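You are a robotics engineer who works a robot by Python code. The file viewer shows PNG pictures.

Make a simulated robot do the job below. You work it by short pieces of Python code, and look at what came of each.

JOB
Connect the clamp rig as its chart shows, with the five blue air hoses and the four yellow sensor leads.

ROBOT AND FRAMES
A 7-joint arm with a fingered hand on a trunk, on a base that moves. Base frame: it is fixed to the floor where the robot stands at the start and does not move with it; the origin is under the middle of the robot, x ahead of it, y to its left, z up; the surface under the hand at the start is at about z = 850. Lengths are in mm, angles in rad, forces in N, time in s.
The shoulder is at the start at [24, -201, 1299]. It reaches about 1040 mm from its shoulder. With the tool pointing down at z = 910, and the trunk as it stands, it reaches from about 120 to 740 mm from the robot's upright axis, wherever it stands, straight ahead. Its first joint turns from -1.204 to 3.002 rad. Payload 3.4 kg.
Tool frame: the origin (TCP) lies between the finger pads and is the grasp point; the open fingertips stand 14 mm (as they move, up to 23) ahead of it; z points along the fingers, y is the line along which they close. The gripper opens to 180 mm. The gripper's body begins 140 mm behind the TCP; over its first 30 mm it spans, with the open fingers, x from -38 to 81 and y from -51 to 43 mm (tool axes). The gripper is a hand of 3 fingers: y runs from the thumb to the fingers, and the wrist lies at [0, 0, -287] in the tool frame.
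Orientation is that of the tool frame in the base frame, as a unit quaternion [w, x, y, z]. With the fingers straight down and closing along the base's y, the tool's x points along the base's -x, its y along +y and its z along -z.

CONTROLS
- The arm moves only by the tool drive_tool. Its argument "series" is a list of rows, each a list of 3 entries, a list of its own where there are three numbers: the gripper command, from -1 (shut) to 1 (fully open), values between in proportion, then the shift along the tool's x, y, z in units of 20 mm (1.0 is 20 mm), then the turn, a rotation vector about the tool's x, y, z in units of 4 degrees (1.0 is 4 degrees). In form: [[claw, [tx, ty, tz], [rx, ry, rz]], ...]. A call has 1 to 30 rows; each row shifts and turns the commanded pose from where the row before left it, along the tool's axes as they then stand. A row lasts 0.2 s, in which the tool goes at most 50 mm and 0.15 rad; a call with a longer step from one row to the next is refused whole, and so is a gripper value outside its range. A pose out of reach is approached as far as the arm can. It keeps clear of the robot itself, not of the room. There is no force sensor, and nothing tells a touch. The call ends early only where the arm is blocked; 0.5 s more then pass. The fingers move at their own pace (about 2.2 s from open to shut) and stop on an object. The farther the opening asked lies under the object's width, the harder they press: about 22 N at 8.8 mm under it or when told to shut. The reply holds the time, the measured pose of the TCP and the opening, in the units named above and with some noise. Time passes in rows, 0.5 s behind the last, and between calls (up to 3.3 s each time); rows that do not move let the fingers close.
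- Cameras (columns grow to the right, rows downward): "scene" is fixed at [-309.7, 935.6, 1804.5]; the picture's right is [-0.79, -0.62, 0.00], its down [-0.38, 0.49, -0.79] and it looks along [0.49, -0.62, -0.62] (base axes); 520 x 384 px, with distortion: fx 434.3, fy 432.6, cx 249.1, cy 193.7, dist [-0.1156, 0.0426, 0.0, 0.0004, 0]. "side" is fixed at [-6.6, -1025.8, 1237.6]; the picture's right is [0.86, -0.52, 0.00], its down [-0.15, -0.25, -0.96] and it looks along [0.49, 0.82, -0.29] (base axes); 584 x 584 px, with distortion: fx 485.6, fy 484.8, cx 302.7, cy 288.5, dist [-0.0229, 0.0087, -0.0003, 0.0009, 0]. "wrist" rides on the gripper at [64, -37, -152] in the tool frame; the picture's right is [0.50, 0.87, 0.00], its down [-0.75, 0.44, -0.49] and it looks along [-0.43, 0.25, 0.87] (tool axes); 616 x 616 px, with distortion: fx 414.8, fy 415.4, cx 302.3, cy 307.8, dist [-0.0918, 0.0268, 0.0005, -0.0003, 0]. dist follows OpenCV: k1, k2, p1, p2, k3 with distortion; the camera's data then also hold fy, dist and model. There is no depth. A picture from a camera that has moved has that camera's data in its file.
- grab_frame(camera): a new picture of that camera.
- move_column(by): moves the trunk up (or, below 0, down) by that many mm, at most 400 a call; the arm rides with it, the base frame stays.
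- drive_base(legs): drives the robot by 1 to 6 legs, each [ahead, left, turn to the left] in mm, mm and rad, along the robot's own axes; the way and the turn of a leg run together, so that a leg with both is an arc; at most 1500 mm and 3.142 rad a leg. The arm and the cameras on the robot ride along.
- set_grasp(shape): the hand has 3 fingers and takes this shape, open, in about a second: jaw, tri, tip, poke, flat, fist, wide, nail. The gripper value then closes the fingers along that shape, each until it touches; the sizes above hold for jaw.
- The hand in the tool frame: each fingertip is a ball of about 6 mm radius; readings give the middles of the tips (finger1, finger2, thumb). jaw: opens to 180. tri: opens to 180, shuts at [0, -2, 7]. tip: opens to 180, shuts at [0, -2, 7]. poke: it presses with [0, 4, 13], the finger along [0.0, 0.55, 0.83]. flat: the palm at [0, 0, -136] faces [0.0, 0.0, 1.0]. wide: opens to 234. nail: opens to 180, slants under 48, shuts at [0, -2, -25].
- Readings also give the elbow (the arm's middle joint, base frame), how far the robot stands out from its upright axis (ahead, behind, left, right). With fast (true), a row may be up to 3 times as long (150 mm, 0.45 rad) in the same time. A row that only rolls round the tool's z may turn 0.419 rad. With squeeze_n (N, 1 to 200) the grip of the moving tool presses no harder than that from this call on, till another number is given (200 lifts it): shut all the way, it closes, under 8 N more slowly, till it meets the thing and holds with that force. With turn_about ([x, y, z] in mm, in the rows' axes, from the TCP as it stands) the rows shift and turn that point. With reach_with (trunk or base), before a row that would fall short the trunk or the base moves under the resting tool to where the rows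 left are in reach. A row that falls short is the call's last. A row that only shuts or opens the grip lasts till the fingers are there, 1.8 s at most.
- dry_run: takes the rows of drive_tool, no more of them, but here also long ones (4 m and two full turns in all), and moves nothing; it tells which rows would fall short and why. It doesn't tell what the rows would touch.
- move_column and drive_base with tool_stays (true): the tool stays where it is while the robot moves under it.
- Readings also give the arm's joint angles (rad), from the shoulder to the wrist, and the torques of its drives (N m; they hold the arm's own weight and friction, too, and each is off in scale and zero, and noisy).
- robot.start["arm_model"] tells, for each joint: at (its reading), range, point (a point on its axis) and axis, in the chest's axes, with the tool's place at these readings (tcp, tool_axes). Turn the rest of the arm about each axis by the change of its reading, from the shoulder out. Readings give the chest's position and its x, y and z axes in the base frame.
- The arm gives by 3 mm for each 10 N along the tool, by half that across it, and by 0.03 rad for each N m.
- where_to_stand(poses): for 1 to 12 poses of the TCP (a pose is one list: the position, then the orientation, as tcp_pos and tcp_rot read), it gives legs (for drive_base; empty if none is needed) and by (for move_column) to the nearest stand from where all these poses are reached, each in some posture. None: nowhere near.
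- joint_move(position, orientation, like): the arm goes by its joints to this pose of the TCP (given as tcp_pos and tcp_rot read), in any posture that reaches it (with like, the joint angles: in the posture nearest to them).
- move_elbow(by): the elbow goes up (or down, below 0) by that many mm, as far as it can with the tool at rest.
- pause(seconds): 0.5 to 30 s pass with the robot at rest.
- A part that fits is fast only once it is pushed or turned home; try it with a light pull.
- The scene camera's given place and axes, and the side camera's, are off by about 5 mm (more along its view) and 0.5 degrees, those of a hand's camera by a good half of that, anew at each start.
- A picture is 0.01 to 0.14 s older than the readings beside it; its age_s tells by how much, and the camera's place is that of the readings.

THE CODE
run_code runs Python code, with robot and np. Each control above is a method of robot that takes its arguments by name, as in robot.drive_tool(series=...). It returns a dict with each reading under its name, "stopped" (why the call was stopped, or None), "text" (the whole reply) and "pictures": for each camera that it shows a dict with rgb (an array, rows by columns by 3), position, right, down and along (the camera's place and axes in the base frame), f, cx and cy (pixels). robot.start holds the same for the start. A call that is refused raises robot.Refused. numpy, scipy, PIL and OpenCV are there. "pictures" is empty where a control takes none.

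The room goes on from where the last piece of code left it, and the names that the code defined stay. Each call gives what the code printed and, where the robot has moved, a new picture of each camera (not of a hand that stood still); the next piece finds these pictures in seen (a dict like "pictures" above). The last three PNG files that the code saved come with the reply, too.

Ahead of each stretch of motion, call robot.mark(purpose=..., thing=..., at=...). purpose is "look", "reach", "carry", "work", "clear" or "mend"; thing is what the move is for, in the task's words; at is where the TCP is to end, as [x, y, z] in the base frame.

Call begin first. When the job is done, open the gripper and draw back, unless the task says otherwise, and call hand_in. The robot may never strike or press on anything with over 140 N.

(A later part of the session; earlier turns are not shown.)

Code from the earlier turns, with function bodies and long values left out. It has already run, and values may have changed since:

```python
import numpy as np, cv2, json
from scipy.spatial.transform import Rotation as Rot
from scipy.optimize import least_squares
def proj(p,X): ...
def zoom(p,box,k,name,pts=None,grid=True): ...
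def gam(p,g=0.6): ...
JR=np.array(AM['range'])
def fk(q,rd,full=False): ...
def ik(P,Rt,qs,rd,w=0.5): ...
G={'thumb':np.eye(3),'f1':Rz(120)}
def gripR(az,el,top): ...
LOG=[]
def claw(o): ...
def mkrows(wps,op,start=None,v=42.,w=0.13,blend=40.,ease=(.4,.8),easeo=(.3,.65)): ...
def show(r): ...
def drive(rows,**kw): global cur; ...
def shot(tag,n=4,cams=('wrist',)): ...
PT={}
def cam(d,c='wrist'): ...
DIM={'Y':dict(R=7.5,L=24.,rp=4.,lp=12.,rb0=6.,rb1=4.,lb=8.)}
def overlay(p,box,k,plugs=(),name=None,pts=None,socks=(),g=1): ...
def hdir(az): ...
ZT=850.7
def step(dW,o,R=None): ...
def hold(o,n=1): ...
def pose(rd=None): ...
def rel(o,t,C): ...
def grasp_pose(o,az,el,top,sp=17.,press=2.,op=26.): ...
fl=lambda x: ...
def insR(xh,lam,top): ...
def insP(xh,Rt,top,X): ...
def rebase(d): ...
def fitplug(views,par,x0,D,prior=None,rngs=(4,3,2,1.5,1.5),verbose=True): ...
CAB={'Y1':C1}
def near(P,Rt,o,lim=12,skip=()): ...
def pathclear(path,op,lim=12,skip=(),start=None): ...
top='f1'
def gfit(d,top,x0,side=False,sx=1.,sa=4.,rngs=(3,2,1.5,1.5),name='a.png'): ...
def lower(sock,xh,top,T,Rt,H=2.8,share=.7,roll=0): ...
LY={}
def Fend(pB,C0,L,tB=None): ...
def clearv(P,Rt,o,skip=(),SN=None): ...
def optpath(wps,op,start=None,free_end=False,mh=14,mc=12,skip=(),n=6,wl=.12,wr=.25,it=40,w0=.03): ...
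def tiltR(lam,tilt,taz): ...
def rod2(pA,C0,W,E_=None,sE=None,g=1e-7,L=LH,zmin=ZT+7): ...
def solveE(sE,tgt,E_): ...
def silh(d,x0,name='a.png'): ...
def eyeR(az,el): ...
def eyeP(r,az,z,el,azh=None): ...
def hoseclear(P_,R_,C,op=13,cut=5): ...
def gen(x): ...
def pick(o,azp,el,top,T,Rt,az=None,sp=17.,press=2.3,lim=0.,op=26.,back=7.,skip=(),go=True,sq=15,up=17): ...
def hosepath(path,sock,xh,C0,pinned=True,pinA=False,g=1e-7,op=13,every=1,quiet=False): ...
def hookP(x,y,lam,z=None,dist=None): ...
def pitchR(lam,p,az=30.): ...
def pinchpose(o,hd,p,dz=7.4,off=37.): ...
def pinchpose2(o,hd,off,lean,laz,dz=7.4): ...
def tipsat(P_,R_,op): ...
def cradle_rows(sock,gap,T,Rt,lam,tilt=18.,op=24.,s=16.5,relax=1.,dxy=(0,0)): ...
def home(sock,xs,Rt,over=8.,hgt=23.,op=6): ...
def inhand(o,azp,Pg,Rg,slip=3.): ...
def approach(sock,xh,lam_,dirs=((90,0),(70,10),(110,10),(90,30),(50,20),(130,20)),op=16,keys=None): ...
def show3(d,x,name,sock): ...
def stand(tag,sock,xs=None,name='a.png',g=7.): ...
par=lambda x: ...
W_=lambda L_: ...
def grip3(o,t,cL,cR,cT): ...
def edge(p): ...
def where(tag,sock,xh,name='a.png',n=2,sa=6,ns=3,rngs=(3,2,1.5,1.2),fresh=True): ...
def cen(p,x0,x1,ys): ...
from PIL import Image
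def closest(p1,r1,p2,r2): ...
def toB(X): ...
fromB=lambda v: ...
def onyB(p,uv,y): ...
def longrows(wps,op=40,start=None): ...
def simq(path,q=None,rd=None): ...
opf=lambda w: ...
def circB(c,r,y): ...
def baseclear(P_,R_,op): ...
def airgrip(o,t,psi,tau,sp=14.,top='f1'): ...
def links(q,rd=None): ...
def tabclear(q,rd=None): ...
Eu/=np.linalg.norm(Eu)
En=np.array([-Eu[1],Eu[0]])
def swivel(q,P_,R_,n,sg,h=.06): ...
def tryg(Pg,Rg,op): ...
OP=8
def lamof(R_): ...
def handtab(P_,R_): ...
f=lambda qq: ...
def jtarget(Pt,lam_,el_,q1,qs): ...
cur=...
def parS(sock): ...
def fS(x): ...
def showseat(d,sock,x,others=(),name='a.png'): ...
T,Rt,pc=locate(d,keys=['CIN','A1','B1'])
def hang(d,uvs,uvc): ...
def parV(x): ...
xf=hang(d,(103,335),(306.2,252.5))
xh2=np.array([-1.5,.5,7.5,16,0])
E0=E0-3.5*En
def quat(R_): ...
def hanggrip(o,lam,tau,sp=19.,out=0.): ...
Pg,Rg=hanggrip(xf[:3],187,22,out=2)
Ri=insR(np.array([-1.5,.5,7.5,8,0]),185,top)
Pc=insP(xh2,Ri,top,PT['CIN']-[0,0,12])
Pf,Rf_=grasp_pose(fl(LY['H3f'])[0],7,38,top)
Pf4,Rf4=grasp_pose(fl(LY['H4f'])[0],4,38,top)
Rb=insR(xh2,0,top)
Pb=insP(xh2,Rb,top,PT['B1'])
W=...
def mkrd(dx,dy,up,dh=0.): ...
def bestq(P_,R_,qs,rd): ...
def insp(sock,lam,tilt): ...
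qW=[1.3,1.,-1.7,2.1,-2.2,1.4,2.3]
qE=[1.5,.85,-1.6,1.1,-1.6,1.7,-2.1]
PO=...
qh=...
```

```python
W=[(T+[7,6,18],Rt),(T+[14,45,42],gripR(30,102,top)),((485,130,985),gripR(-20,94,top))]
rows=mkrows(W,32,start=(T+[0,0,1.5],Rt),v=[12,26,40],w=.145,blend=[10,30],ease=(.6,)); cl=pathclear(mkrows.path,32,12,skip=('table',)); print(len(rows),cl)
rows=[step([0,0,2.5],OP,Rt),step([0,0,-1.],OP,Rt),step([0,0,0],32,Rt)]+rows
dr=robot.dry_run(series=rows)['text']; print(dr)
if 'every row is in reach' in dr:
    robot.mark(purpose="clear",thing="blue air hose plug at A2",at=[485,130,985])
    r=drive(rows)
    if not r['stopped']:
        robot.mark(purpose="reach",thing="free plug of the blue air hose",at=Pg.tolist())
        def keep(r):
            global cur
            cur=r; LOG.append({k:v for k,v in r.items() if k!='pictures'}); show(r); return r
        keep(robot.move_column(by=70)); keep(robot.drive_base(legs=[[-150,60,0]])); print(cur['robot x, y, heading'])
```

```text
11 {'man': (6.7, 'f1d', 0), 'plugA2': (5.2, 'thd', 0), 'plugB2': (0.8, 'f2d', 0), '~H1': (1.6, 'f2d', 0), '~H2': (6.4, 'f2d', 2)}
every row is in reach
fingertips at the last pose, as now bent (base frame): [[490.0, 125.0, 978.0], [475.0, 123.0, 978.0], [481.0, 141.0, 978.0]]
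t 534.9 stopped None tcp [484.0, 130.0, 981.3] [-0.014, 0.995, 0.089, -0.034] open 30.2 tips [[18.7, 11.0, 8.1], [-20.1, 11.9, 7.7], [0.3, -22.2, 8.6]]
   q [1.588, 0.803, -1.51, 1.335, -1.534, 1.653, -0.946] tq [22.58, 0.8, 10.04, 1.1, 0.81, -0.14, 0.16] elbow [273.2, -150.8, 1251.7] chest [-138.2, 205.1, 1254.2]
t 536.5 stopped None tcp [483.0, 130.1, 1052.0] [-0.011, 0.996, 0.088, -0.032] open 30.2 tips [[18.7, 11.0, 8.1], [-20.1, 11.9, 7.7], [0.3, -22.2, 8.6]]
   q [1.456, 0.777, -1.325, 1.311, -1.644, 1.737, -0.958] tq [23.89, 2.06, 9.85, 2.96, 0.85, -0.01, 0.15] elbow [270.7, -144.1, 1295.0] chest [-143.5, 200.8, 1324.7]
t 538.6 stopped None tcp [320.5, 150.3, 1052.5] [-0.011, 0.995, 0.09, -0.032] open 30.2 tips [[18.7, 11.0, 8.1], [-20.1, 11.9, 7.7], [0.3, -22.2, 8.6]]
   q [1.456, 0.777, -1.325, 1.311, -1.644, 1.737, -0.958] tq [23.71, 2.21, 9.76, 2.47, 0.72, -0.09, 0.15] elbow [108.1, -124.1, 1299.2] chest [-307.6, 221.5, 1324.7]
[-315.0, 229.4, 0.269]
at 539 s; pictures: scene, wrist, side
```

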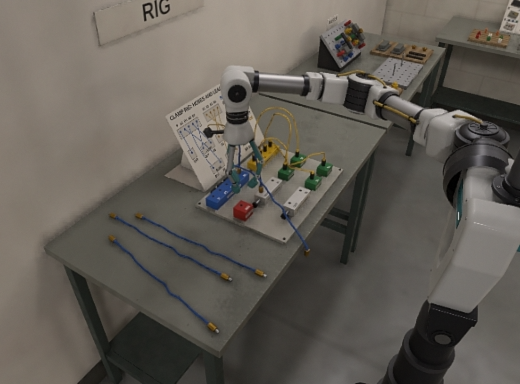

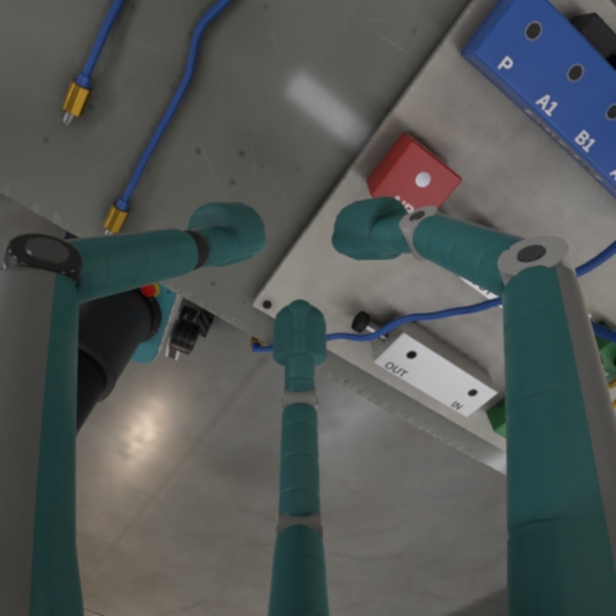

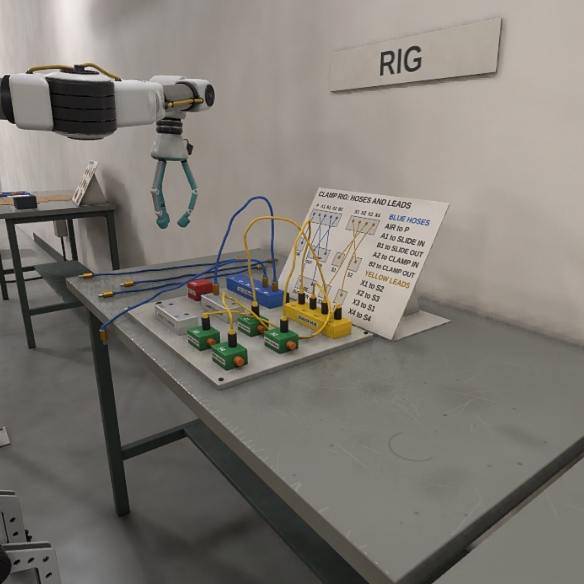

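```python
d=shot('H2_hang',3,('side','scene')); xf=hang(d,(103,335),(306.2,252.5)); print('beyond the edge',-(xf[:2]-E0)@En)
Pg,Rg=hanggrip(xf[:3],185,22,out=2); Ppre=Pg+[-14,-1,48]; T,R=pose()
W=[((215,115,985),gripR(-100,97,top)),(Ppre+[-2,3,40],gripR(-168,110,top)),(Ppre,Rg)]
rows=mkrows(W,28,start=(T,R),v=[42,40,22],w=.21,blend=[70,25]); print(len(rows),pathclear(mkrows.path,28,25))
res=simq(mkrows.path+[(Pg,Rg)]); print(res[-1][0].round(2),max(a[1] for a in res),min(tabclear(a[0]) for a in res))
dr=robot.dry_run(series=rows+longrows([(Pg,Rg)],28,start=(Ppre,Rg)))['text']; print(dr)
if 'every row is in reach' in dr:
    drive([[claw(26)]+r_[1:] for r_ in rows]+hold(26,1),fast=True)
    d=rebase(shot('H2_hang2',3,('wrist','side','scene')))
    V=[cam(d,'wrist'),cam(d,'side'),cam(d,'scene')]
    x1=fitplug(V,parV,xf,DIM['B'],prior=lambda y:np.r_[(y[:3]-xf[:3])/3,y[3:]/3],rngs=(5,3,2,1.5))
    c=proj(V[0],x1[:3]+[0,0,15])[0].round().astype(int); overlay(V[0],(c[0]-80,c[1]-70,c[0]+80,c[1]+90),6,[(*parV(x1),DIM['B'])],'a.png',pts=proj(V[0],[[*(E0+Eu*s),ZT] for s in range(360,450,10)]),g=.7)
```

```text
mid [125.7  68.2 819.4] miss 0.5
fit [126.27  67.26 810.61   0.44  -0.12] n [30, 14] med 0.13 sd [0.68 1.8  0.98 2.23 2.84]
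beyond the edge 18.993189616844756
16 {'table': (10.3, 'f1d', 15)}
[ 0.85  1.26 -1.41  2.26 -2.48  1.2   2.41] 0.0007148412899423493 (184, 13)
every row is in reach
fingertips at the last pose, as now bent (base frame): [[106.0, 66.0, 816.0], [135.0, 89.0, 829.0], [138.0, 49.0, 829.0]]
t 542.3 stopped None tcp [110.7, 66.6, 882.0] [0.186, -0.296, 0.936, -0.041] open 25.7 tips [[16.1, 9.5, 6.2], [-15.9, 8.5, 7.3], [0.7, -20.3, 6.9]]
   q [0.92, 1.293, -1.361, 2.375, -2.386, 1.312, 2.407] tq [9.5, 8.18, 7.06, 4.42, 0.3, -0.09, 0.12] elbow [-37.4, -278.5, 1248.7] chest [-310.0, 220.4, 1323.4]
fit [126.01  67.1  810.74   0.15   0.45] n [122, 31, 14] med 0.16 sd [0.31 0.24 0.62 0.54 0.47]
at 542 s; pictures: scene, wrist, side, a.png
```

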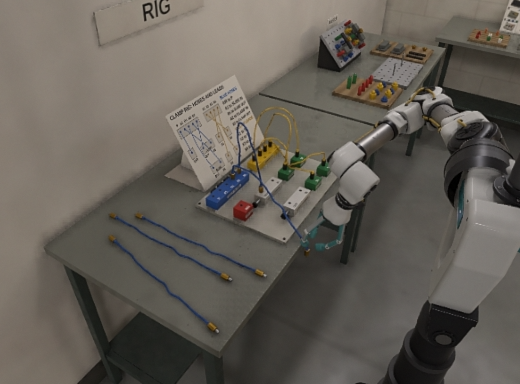

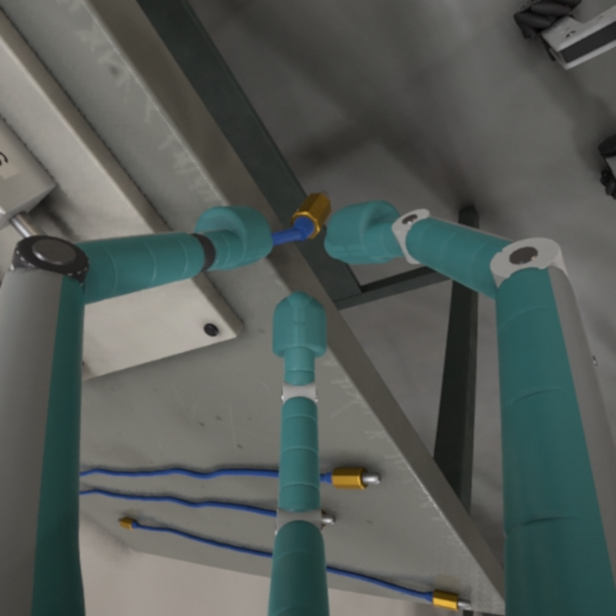

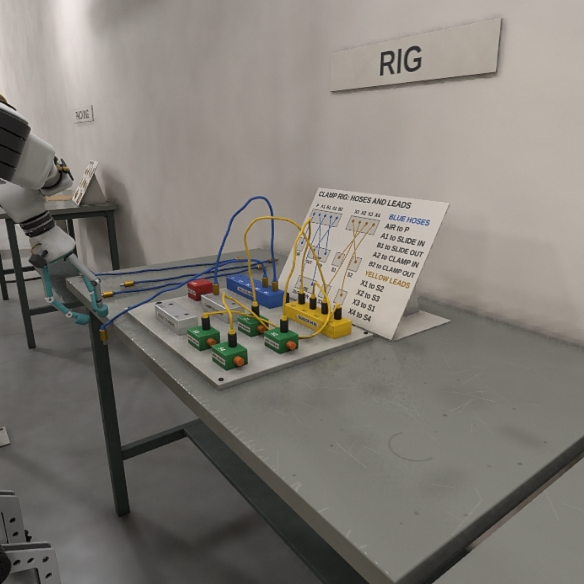

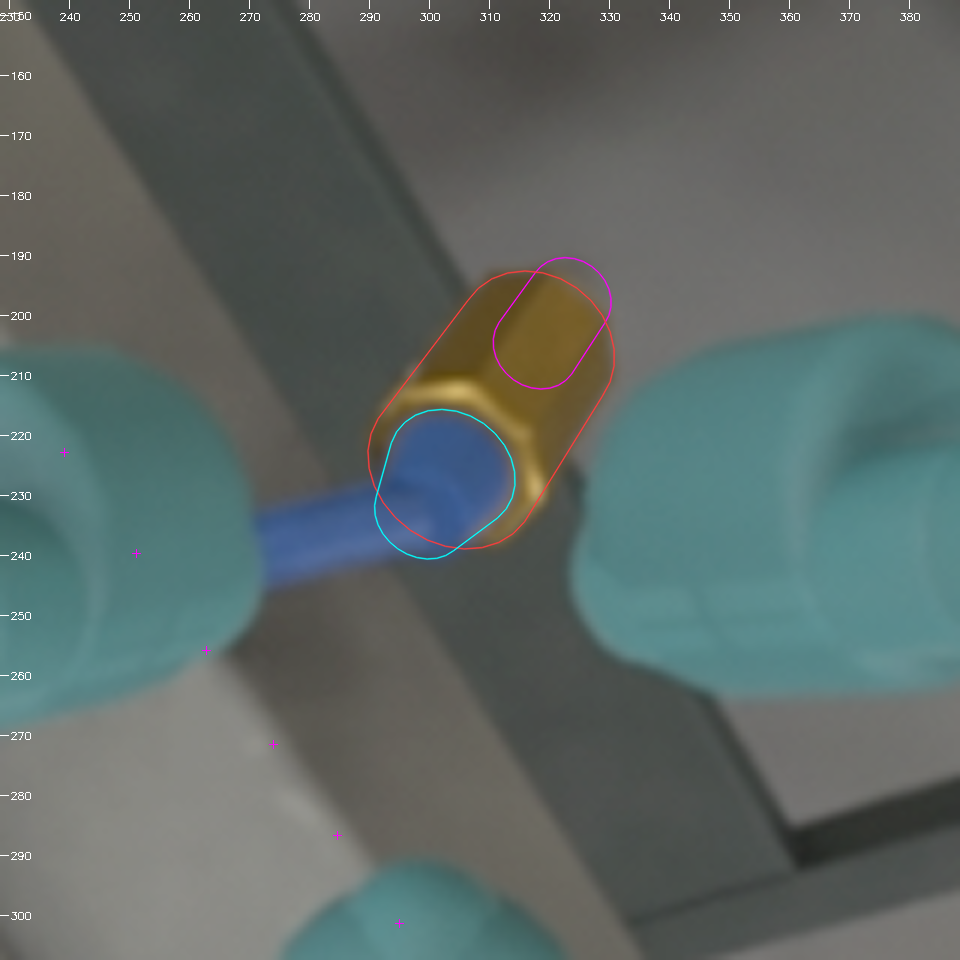

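```python
Pg,Rg=hanggrip(x1[:3],183,21,sp=19,out=2); T,R=d['T'],d['R']
rows=mkrows([(Pg+[-5,0,16],Rg),(Pg,Rg)],26,start=(T,R),v=[16,7],blend=8,ease=(.6,),easeo=(.5,))
for P_,R_ in mkrows.path: v=tipsat(P_,R_,26)-x1[:3]; print(P_.round(1),v[:,2].round(1),np.linalg.norm(v[:,:2],axis=1).round(1),(-(tipsat(P_,R_,26)[:,:2]-E0)@En).round(1))
dr=robot.dry_run(series=rows)['text']; print(dr)
if 'every row is in reach' in dr:
    drive(rows); 
    d=rebase(shot('H2_hang3',2,('wrist',))); x2=fitplug([cam(d,'wrist')],parV,x1,DIM['B'],prior=lambda y:np.r_[(y[:3]-x1[:3])/[1.5,1.5,.7],y[3:]/3],rngs=(4,3,2,1.5))
    rel(*parV(x2),d['T']+np.array(cur['fingertips'])@d['R'].T); overlay(cam(d,'wrist'),(240,195,360,315),8,[(*parV(x2),DIM['B'])],'a.png',g=.7)
```

```text
[111.8  66.9 873.7] [49.4 60.  59.9] [29.3 17.6 15.8] [48.5 21.3 22.7]
[114.6  66.9 859.9] [35.7 46.1 46.1] [26.5 17.  15.9] [45.7 18.3 20.2]
[117.4  66.9 847.9] [23.8 34.1 34.1] [23.8 16.9 16.4] [43.  15.4 17.6]
[119.1  66.9 842. ] [17.9 28.2 28.2] [22.1 17.2 16.9] [41.3 13.7 15.9]
[120.9  66.9 836.2] [12.1 22.3 22.3] [20.3 17.7 17.6] [39.5 11.8 14.1]
[121.9  66.9 833.2] [ 9.1 19.4 19.4] [19.4 18.  18. ] [38.6 10.9 13.2]
every row is in reach
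fingertips at the last pose, as now bent (base frame): [[107.0, 65.0, 818.0], [132.0, 82.0, 828.0], [134.0, 49.0, 829.0]]
t 543.9 stopped None tcp [121.1, 65.1, 832.5] [0.177, -0.278, 0.943, -0.042] open 25.7 tips [[16.1, 9.5, 6.2], [-15.9, 8.5, 7.3], [0.7, -20.3, 6.9]]
   q [0.848, 1.234, -1.384, 2.258, -2.452, 1.251, 2.429] tq [10.08, 8.64, 6.9, 5.06, 0.29, -0.21, 0.12] elbow [-32.8, -270.1, 1223.8] chest [-310.0, 220.5, 1323.4]
fit [125.58  66.91 810.57  -0.35   0.4 ] n [144] med 0.18 sd [0.32 0.23 0.55 0.47 0.37]
   s -9.3 side 1.9 up 19.6 dist 19.7
   s -18.4 side -14.7 up -6.2 dist 15.9
   s -18.9 side 18.5 up -7.9 dist 20.1
at 544 s; pictures: scene, wrist, side, a.png
```

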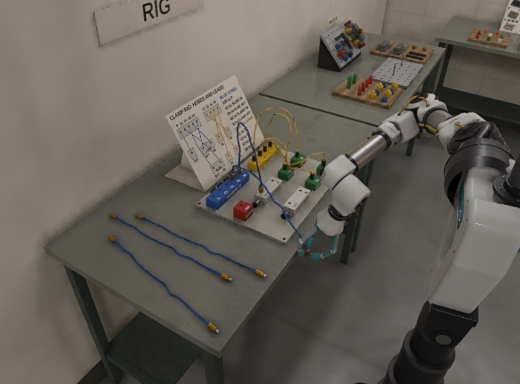

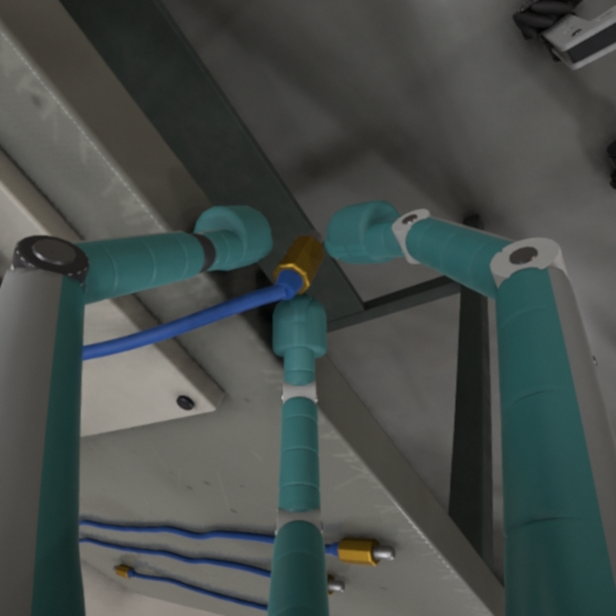

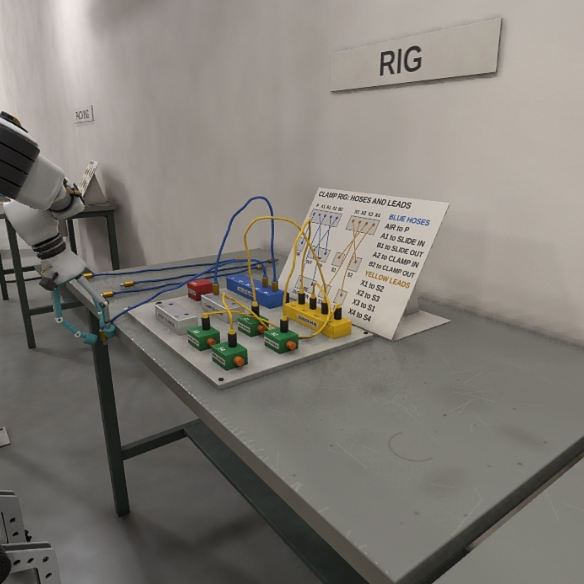

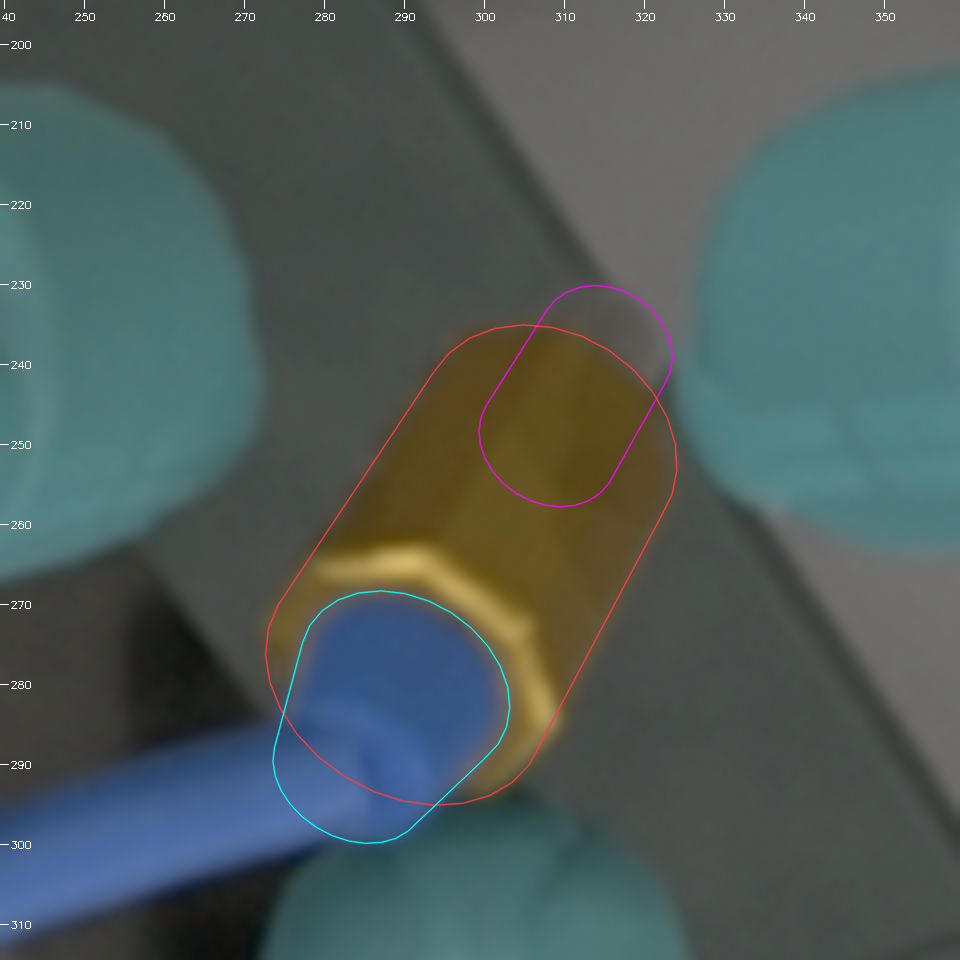

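```python
R=d['R']; sh=np.array([1.0,1.9,0])
drive([step(sh*.6,21,R),step(sh*.4,21,R),step([0,0,0],21,R)]+hold(8,2),squeeze_n=15); OP=8
robot.mark(purpose="carry",thing="blue air hose plug to CLAMP IN",at=(PT['CIN']+[0,0,35]).tolist())
d=rebase(shot('H2_grip2',2,('wrist','side')))
Rf=d['R']@G['f1']; o,t=parV(x2); pg=Rf.T@(o-17*t-d['T']); tg=Rf.T@t; xh0=np.r_[pg,np.degrees(np.arctan2(-tg[1],tg[2])),np.degrees(np.arcsin(tg[0]))]; print(xh0)
xh=gfit(d,'f1',[-1,1,xh0[2],15,0],sa=8)
```

```text
t 545.5 stopped None tcp [121.8, 67.4, 831.9] [0.177, -0.278, 0.943, -0.041] open 19.4 tips [[7.6, 4.9, 4.7], [-8.7, 5.7, 5.0], [0.3, -12.3, 5.2]]
   q [0.848, 1.227, -1.382, 2.255, -2.452, 1.255, 2.429] tq [10.58, 8.76, 7.28, 5.22, 0.37, -0.12, 0.12] elbow [-30.9, -270.6, 1225.4] chest [-310.0, 220.5, 1323.4]
[-0.68  2.3   5.67 21.22  0.18]
fit [-1.3   1.3   6.26 13.51 -1.46] n [87] med 0.18 sd [0.29 0.2  0.81 0.72 0.45]
   s -16.1 side -0.8 up 10.5 dist 10.6
   s -19.3 side -10.8 up -2.0 dist 10.9
   s -18.9 side 9.1 up -5.1 dist 10.4
tip [-2.04 -5.47 34.45]
at 546 s; pictures: scene, wrist, side, a.png
```

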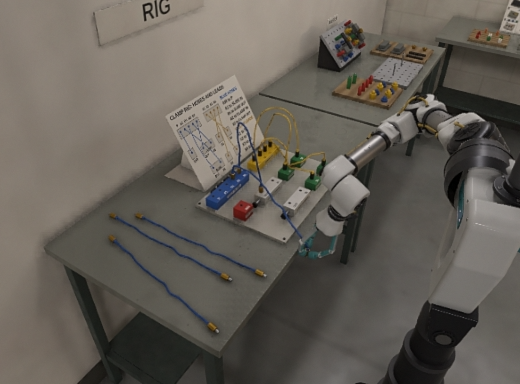

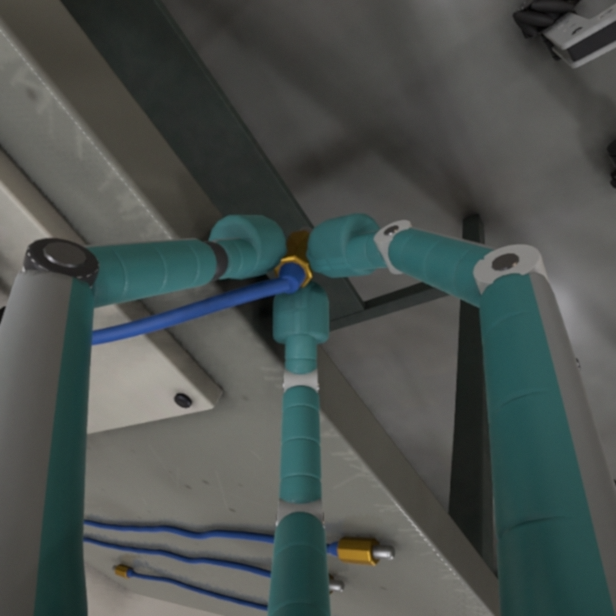

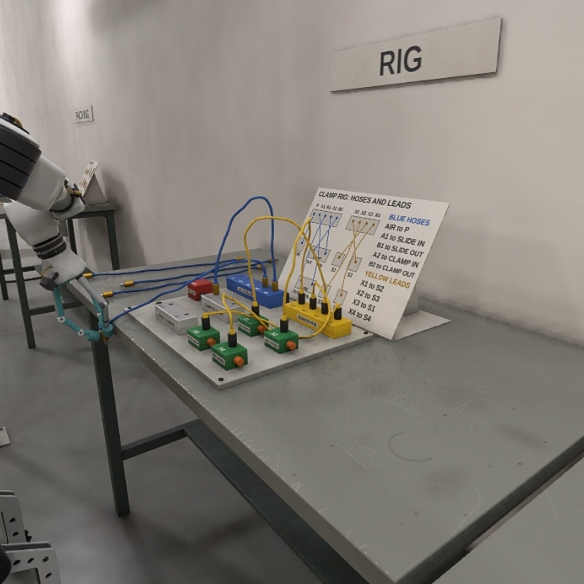

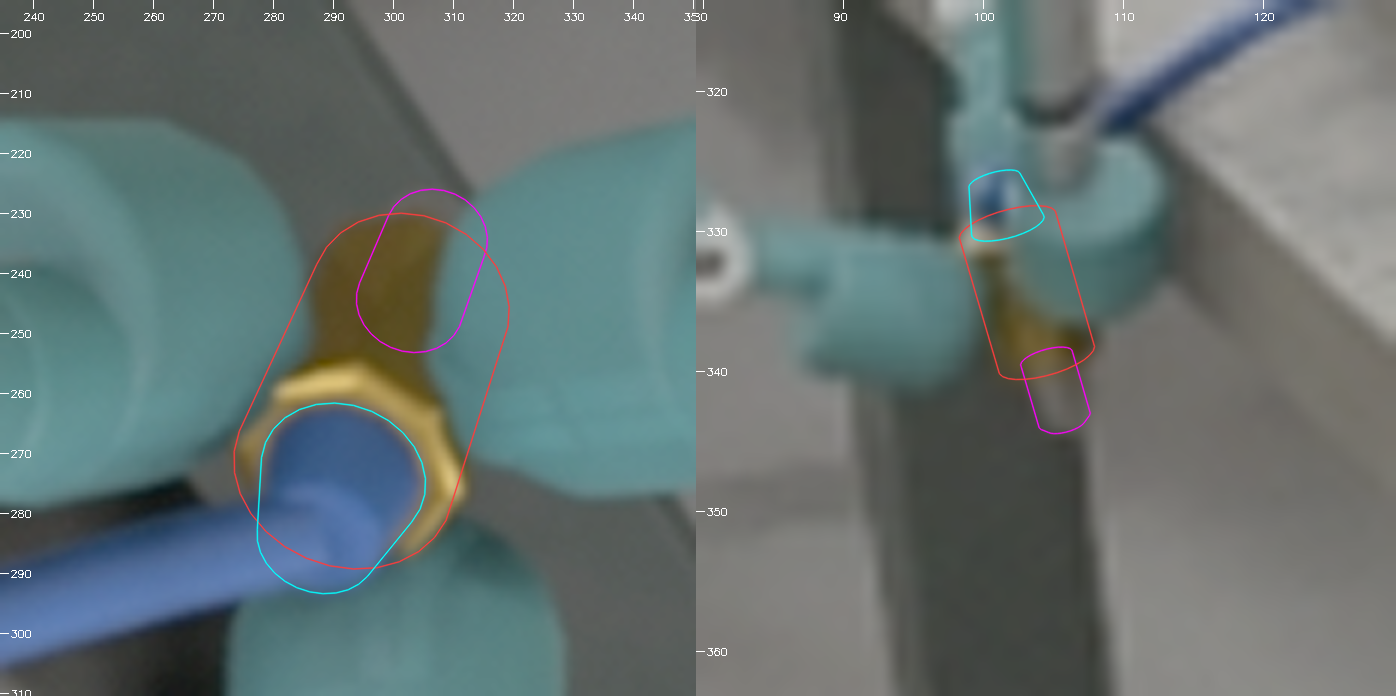

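```python
T,R=d['T'],d['R']; CAB.pop('H2',None)
Ri=insR(xh,203,top); Ph=insP(xh,Ri,top,PT['CIN']+[0,0,14]); print(near(Ph-[0,0,26],Ri,14,30,skip=('cl',)))
W=[(T+[2,0,62],R),((200,25,975),gripR(190,108,top)),((300,-75,1010),gripR(200,105,top))]
rows=mkrows(W,OP,start=(T,R),v=[22,34,34],w=.12,blend=[25,60],ease=(.4,.8)); cl=pathclear(mkrows.path,14,25,skip=('table',)); print(len(rows),cl)
dr=robot.dry_run(series=rows+longrows([(Ph,Ri),(Ph-[0,0,35],Ri)],OP,start=W[-1]))['text']; print(dr)
if 'every row is in reach' in dr: drive(rows)
```

```text
{'~Y4': (21.4, 'cam'), '~H1': (28.1, 'f2p')}
13 {}
every row is in reach
fingertips at the last pose, as now bent (base frame): [[366.0, -93.0, 905.0], [375.0, -79.0, 909.0], [385.0, -98.0, 909.0]]
t 548.9 stopped None tcp [301.4, -74.6, 1010.6] [0.133, -0.418, 0.899, -0.017] open 19.1 tips [[8.3, 5.9, 5.6], [-7.8, 7.3, 4.8], [0.0, -12.1, 5.6]]
   q [1.122, 1.424, -1.129, 1.714, -1.707, 1.309, 1.253] tq [13.19, 7.87, 10.75, 1.73, 0.74, -0.37, 0.06] elbow [-61.7, -301.2, 1303.6] chest [-309.0, 217.7, 1324.1]
at 549 s; pictures: scene, wrist, side
```

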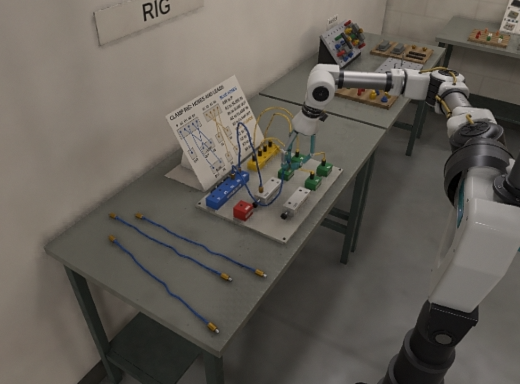

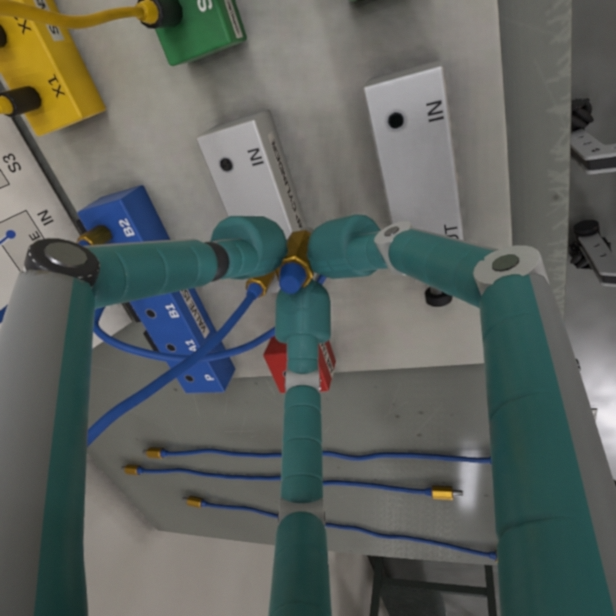

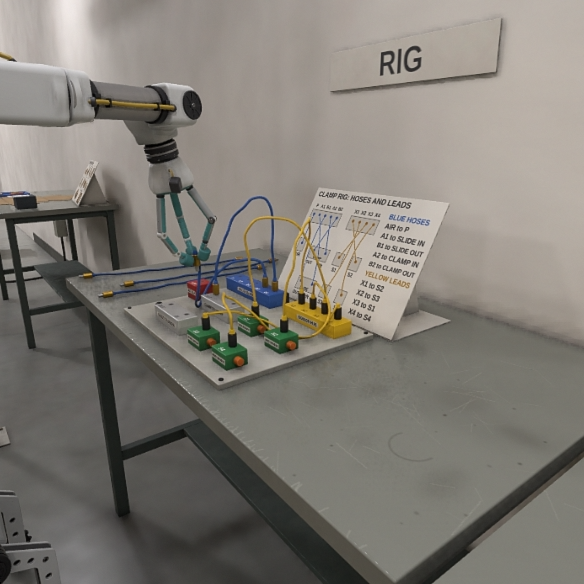

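```python
d=rebase(shot('H2_mid',4,('wrist','side','scene')))
zoom(gam(d['wrist'],.7),(220,200,380,380),7,'a.png')
Image.fromarray(np.hstack([zoom(gam(d['side'],.75),(165,225,295,325),8,None),zoom(gam(d['scene'],.65),(215,135,325,235),8,None)])).save('b.png')
```

```text
at 549 s; pictures: a.png, b.png
```

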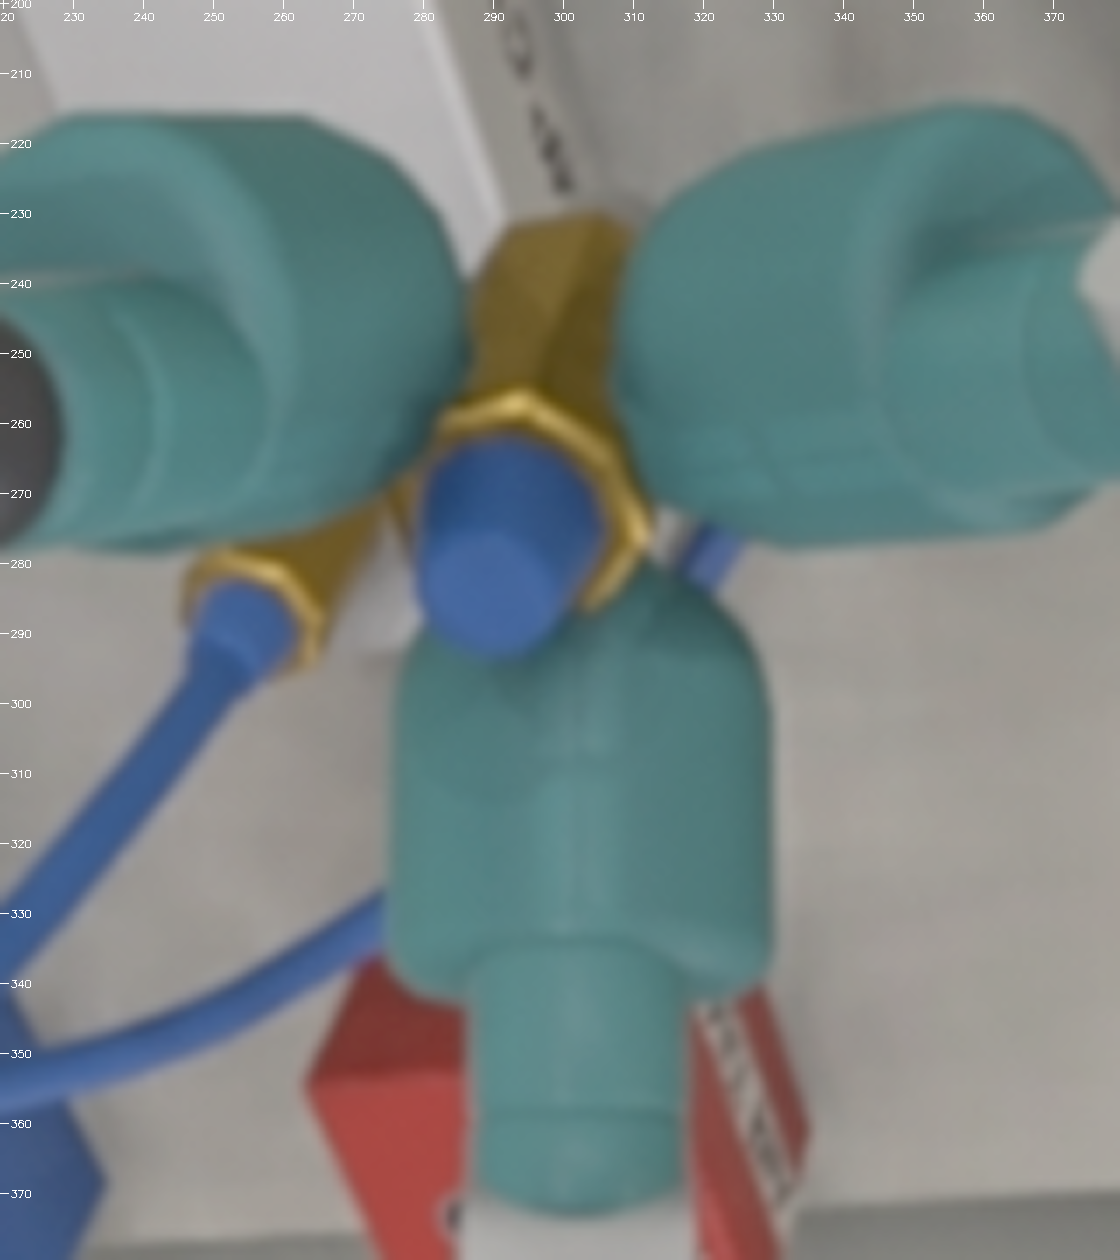

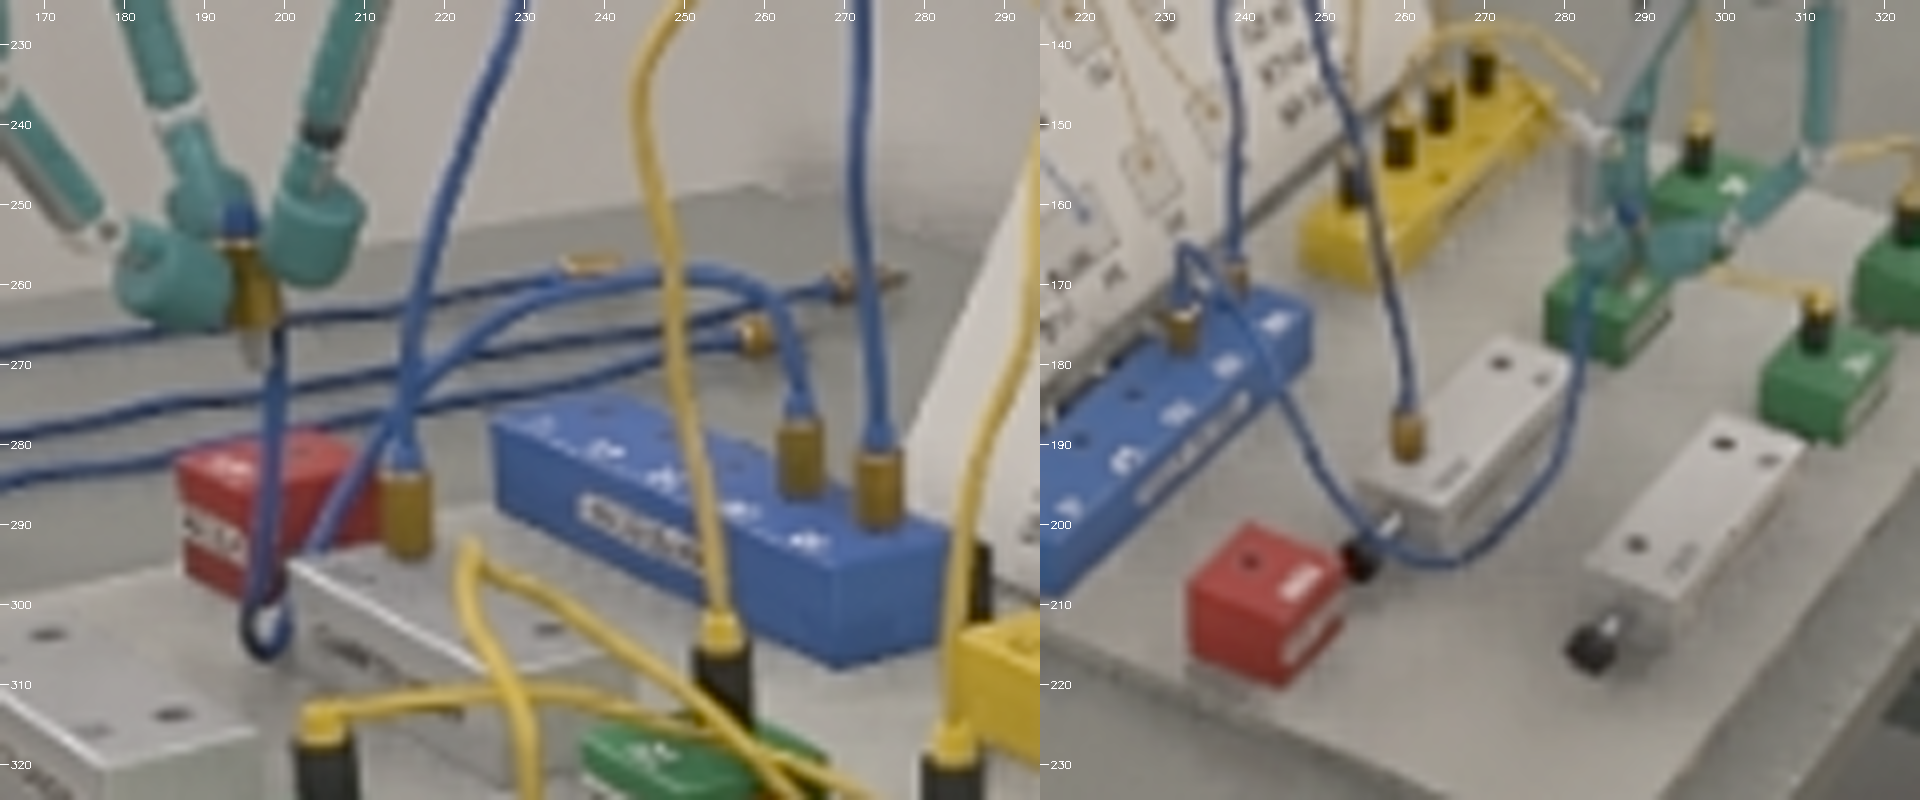

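```python
xh=gfit(d,'f1',xh,side=True,sa=5); T,R=d['T'],d['R']
Ri=insR(xh,200,top); Ph=insP(xh,Ri,top,PT['CIN']+[0,0,22])
rows=mkrows([(Ph+[-6,-4,42],Ri),(Ph,Ri)],OP,start=(T,R),v=[28,16],w=.1,blend=30,ease=(.5,.85),easeo=(.3,.7)); cl=pathclear(mkrows.path,14,22,skip=('table',)); print(len(rows),cl)
dr=robot.dry_run(series=rows+[step([0,0,-45],OP,Ri)])['text']; print(dr)
if 'every row is in reach' in dr:
    drive(rows+hold(OP,1))
    d,T,Rt,x,e=where('CIN_hover','CIN',xh,n=2,ns=2,sa=4,rngs=(2.5,2,1.5,1.2)); print('error',e)
```

```text
fit [-1.01  1.    6.71 13.09 -2.08] n [87, 20] med 0.19 sd [0.23 0.16 0.64 0.61 0.42]
   s -15.6 side -1.1 up 11.2 dist 11.3
   s -19.7 side -11.2 up -0.7 dist 11.3
   s -18.9 side 9.1 up -5.5 dist 10.6
tip [-2.06 -5.56 34.94]
7 {}
every row is in reach
fingertips at the last pose, as now bent (base frame): [[364.0, -92.0, 901.0], [373.0, -80.0, 905.0], [383.0, -98.0, 904.0]]
t 551.0 stopped None tcp [374.3, -92.7, 954.1] [0.112, -0.419, 0.901, 0.009] open 19.1 tips [[8.3, 5.9, 5.6], [-7.8, 7.3, 4.8], [0.0, -12.1, 5.6]]
   q [1.077, 1.236, -1.136, 1.33, -1.679, 1.267, 1.026] tq [15.83, 8.93, 10.45, 2.28, 0.8, -0.3, 0.1] elbow [-10.2, -264.9, 1270.0] chest [-309.0, 219.0, 1330.3]
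locate ['SIN'] shift [-0.46  0.05  0.12] turn [-0.    0.03  0.01] res [[0.0, 0.0]]
fit [-1.11  0.93  6.4  14.18 -1.13] n [86, 18, 6] med 0.18 sd [0.23 0.17 0.66 0.62 0.39]
   s -15.1 side -1.2 up 11.1 dist 11.1
   s -19.3 side -11.4 up -0.8 dist 11.4
   s -18.8 side 9.0 up -5.5 dist 10.5
tip - CIN [-1.6  -0.15 21.99] axis [-1.62  0.53]
by the old fit [-0.82 -0.26 21.68]
error [-1.6  -0.15 21.99]
at 551 s; pictures: scene, wrist, side, a.png
```

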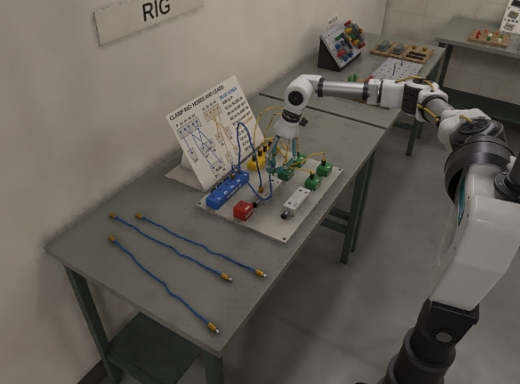

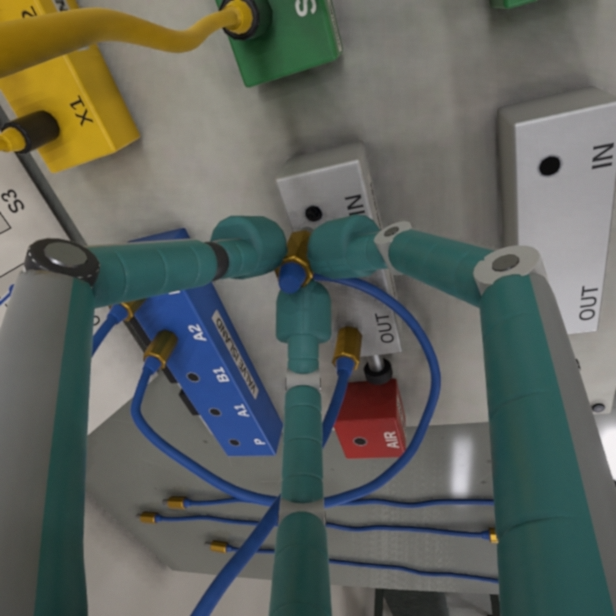

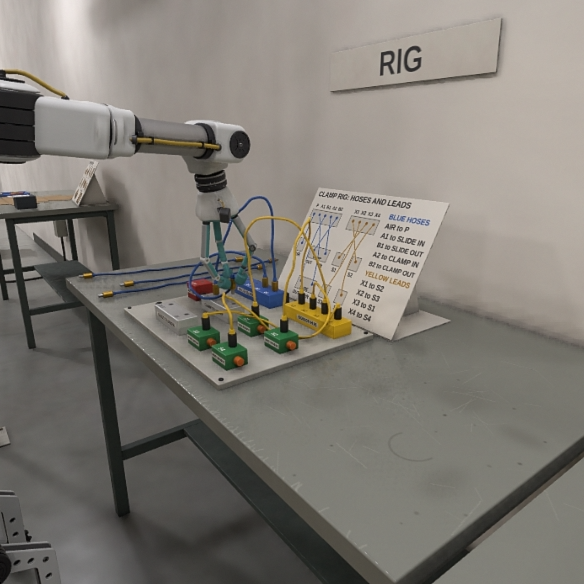

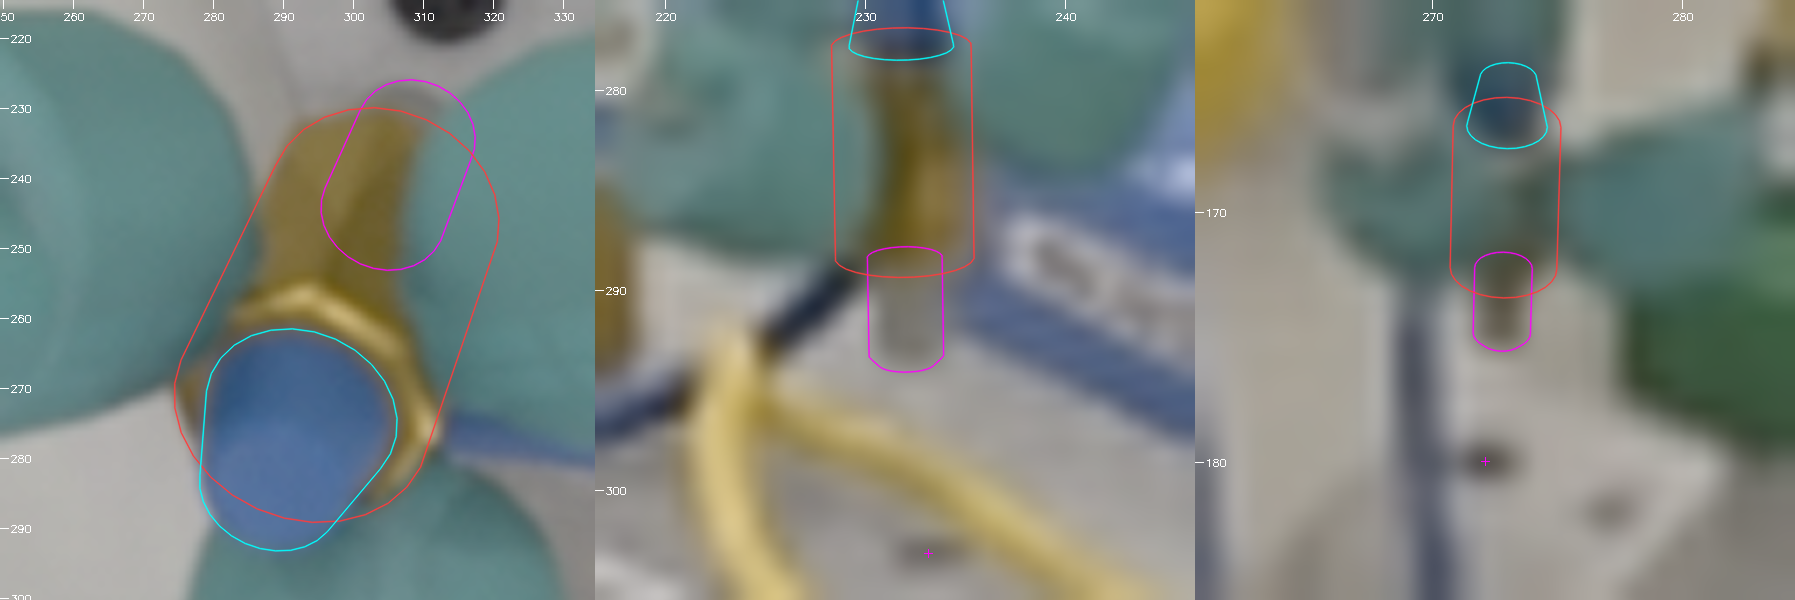

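```python
xh=x; robot.mark(purpose="work",thing="blue air hose plug into CLAMP IN",at=(Ph-[0,0,34]).tolist())
lower('CIN',xh,top,T,Rt,H=2.2,share=.7)
d,T,Rt,x,e=where('CIN_low','CIN',xh,n=2,ns=2,sa=4,rngs=(2.5,2,1.5,1.2)); print('error',e)
```

```text
at depth {'cl': (5.1, 'f1d')}
t 552.1 stopped None tcp [374.0, -91.6, 934.5] [0.12, -0.419, 0.9, 0.003] open 19.1 tips [[8.3, 5.9, 5.6], [-7.8, 7.3, 4.8], [0.0, -12.1, 5.6]]
   q [1.044, 1.232, -1.145, 1.333, -1.693, 1.213, 1.033] tq [16.45, 9.63, 9.62, 2.87, 0.69, -0.26, 0.15] elbow [-10.8, -265.9, 1263.5] chest [-309.2, 218.9, 1330.3]
locate ['SIN'] shift [-0.06  0.19  0.1 ] turn [-0.01  0.    0.01] res [[0.0, 0.0]]
fit [-1.19  0.91  6.38 13.71 -0.73] n [81, 19, 6] med 0.16 sd [0.24 0.17 0.67 0.69 0.41]
   s -15.2 side -1.3 up 11.1 dist 11.1
   s -19.2 side -11.5 up -0.8 dist 11.5
   s -18.9 side 8.9 up -5.5 dist 10.5
tip - CIN [-0.74  0.97  2.39] axis [-0.31  0.73]
by the old fit [-0.9   0.79  2.37]
error [-0.74  0.97  2.39]
at 552 s; pictures: scene, wrist, side, a.png
```

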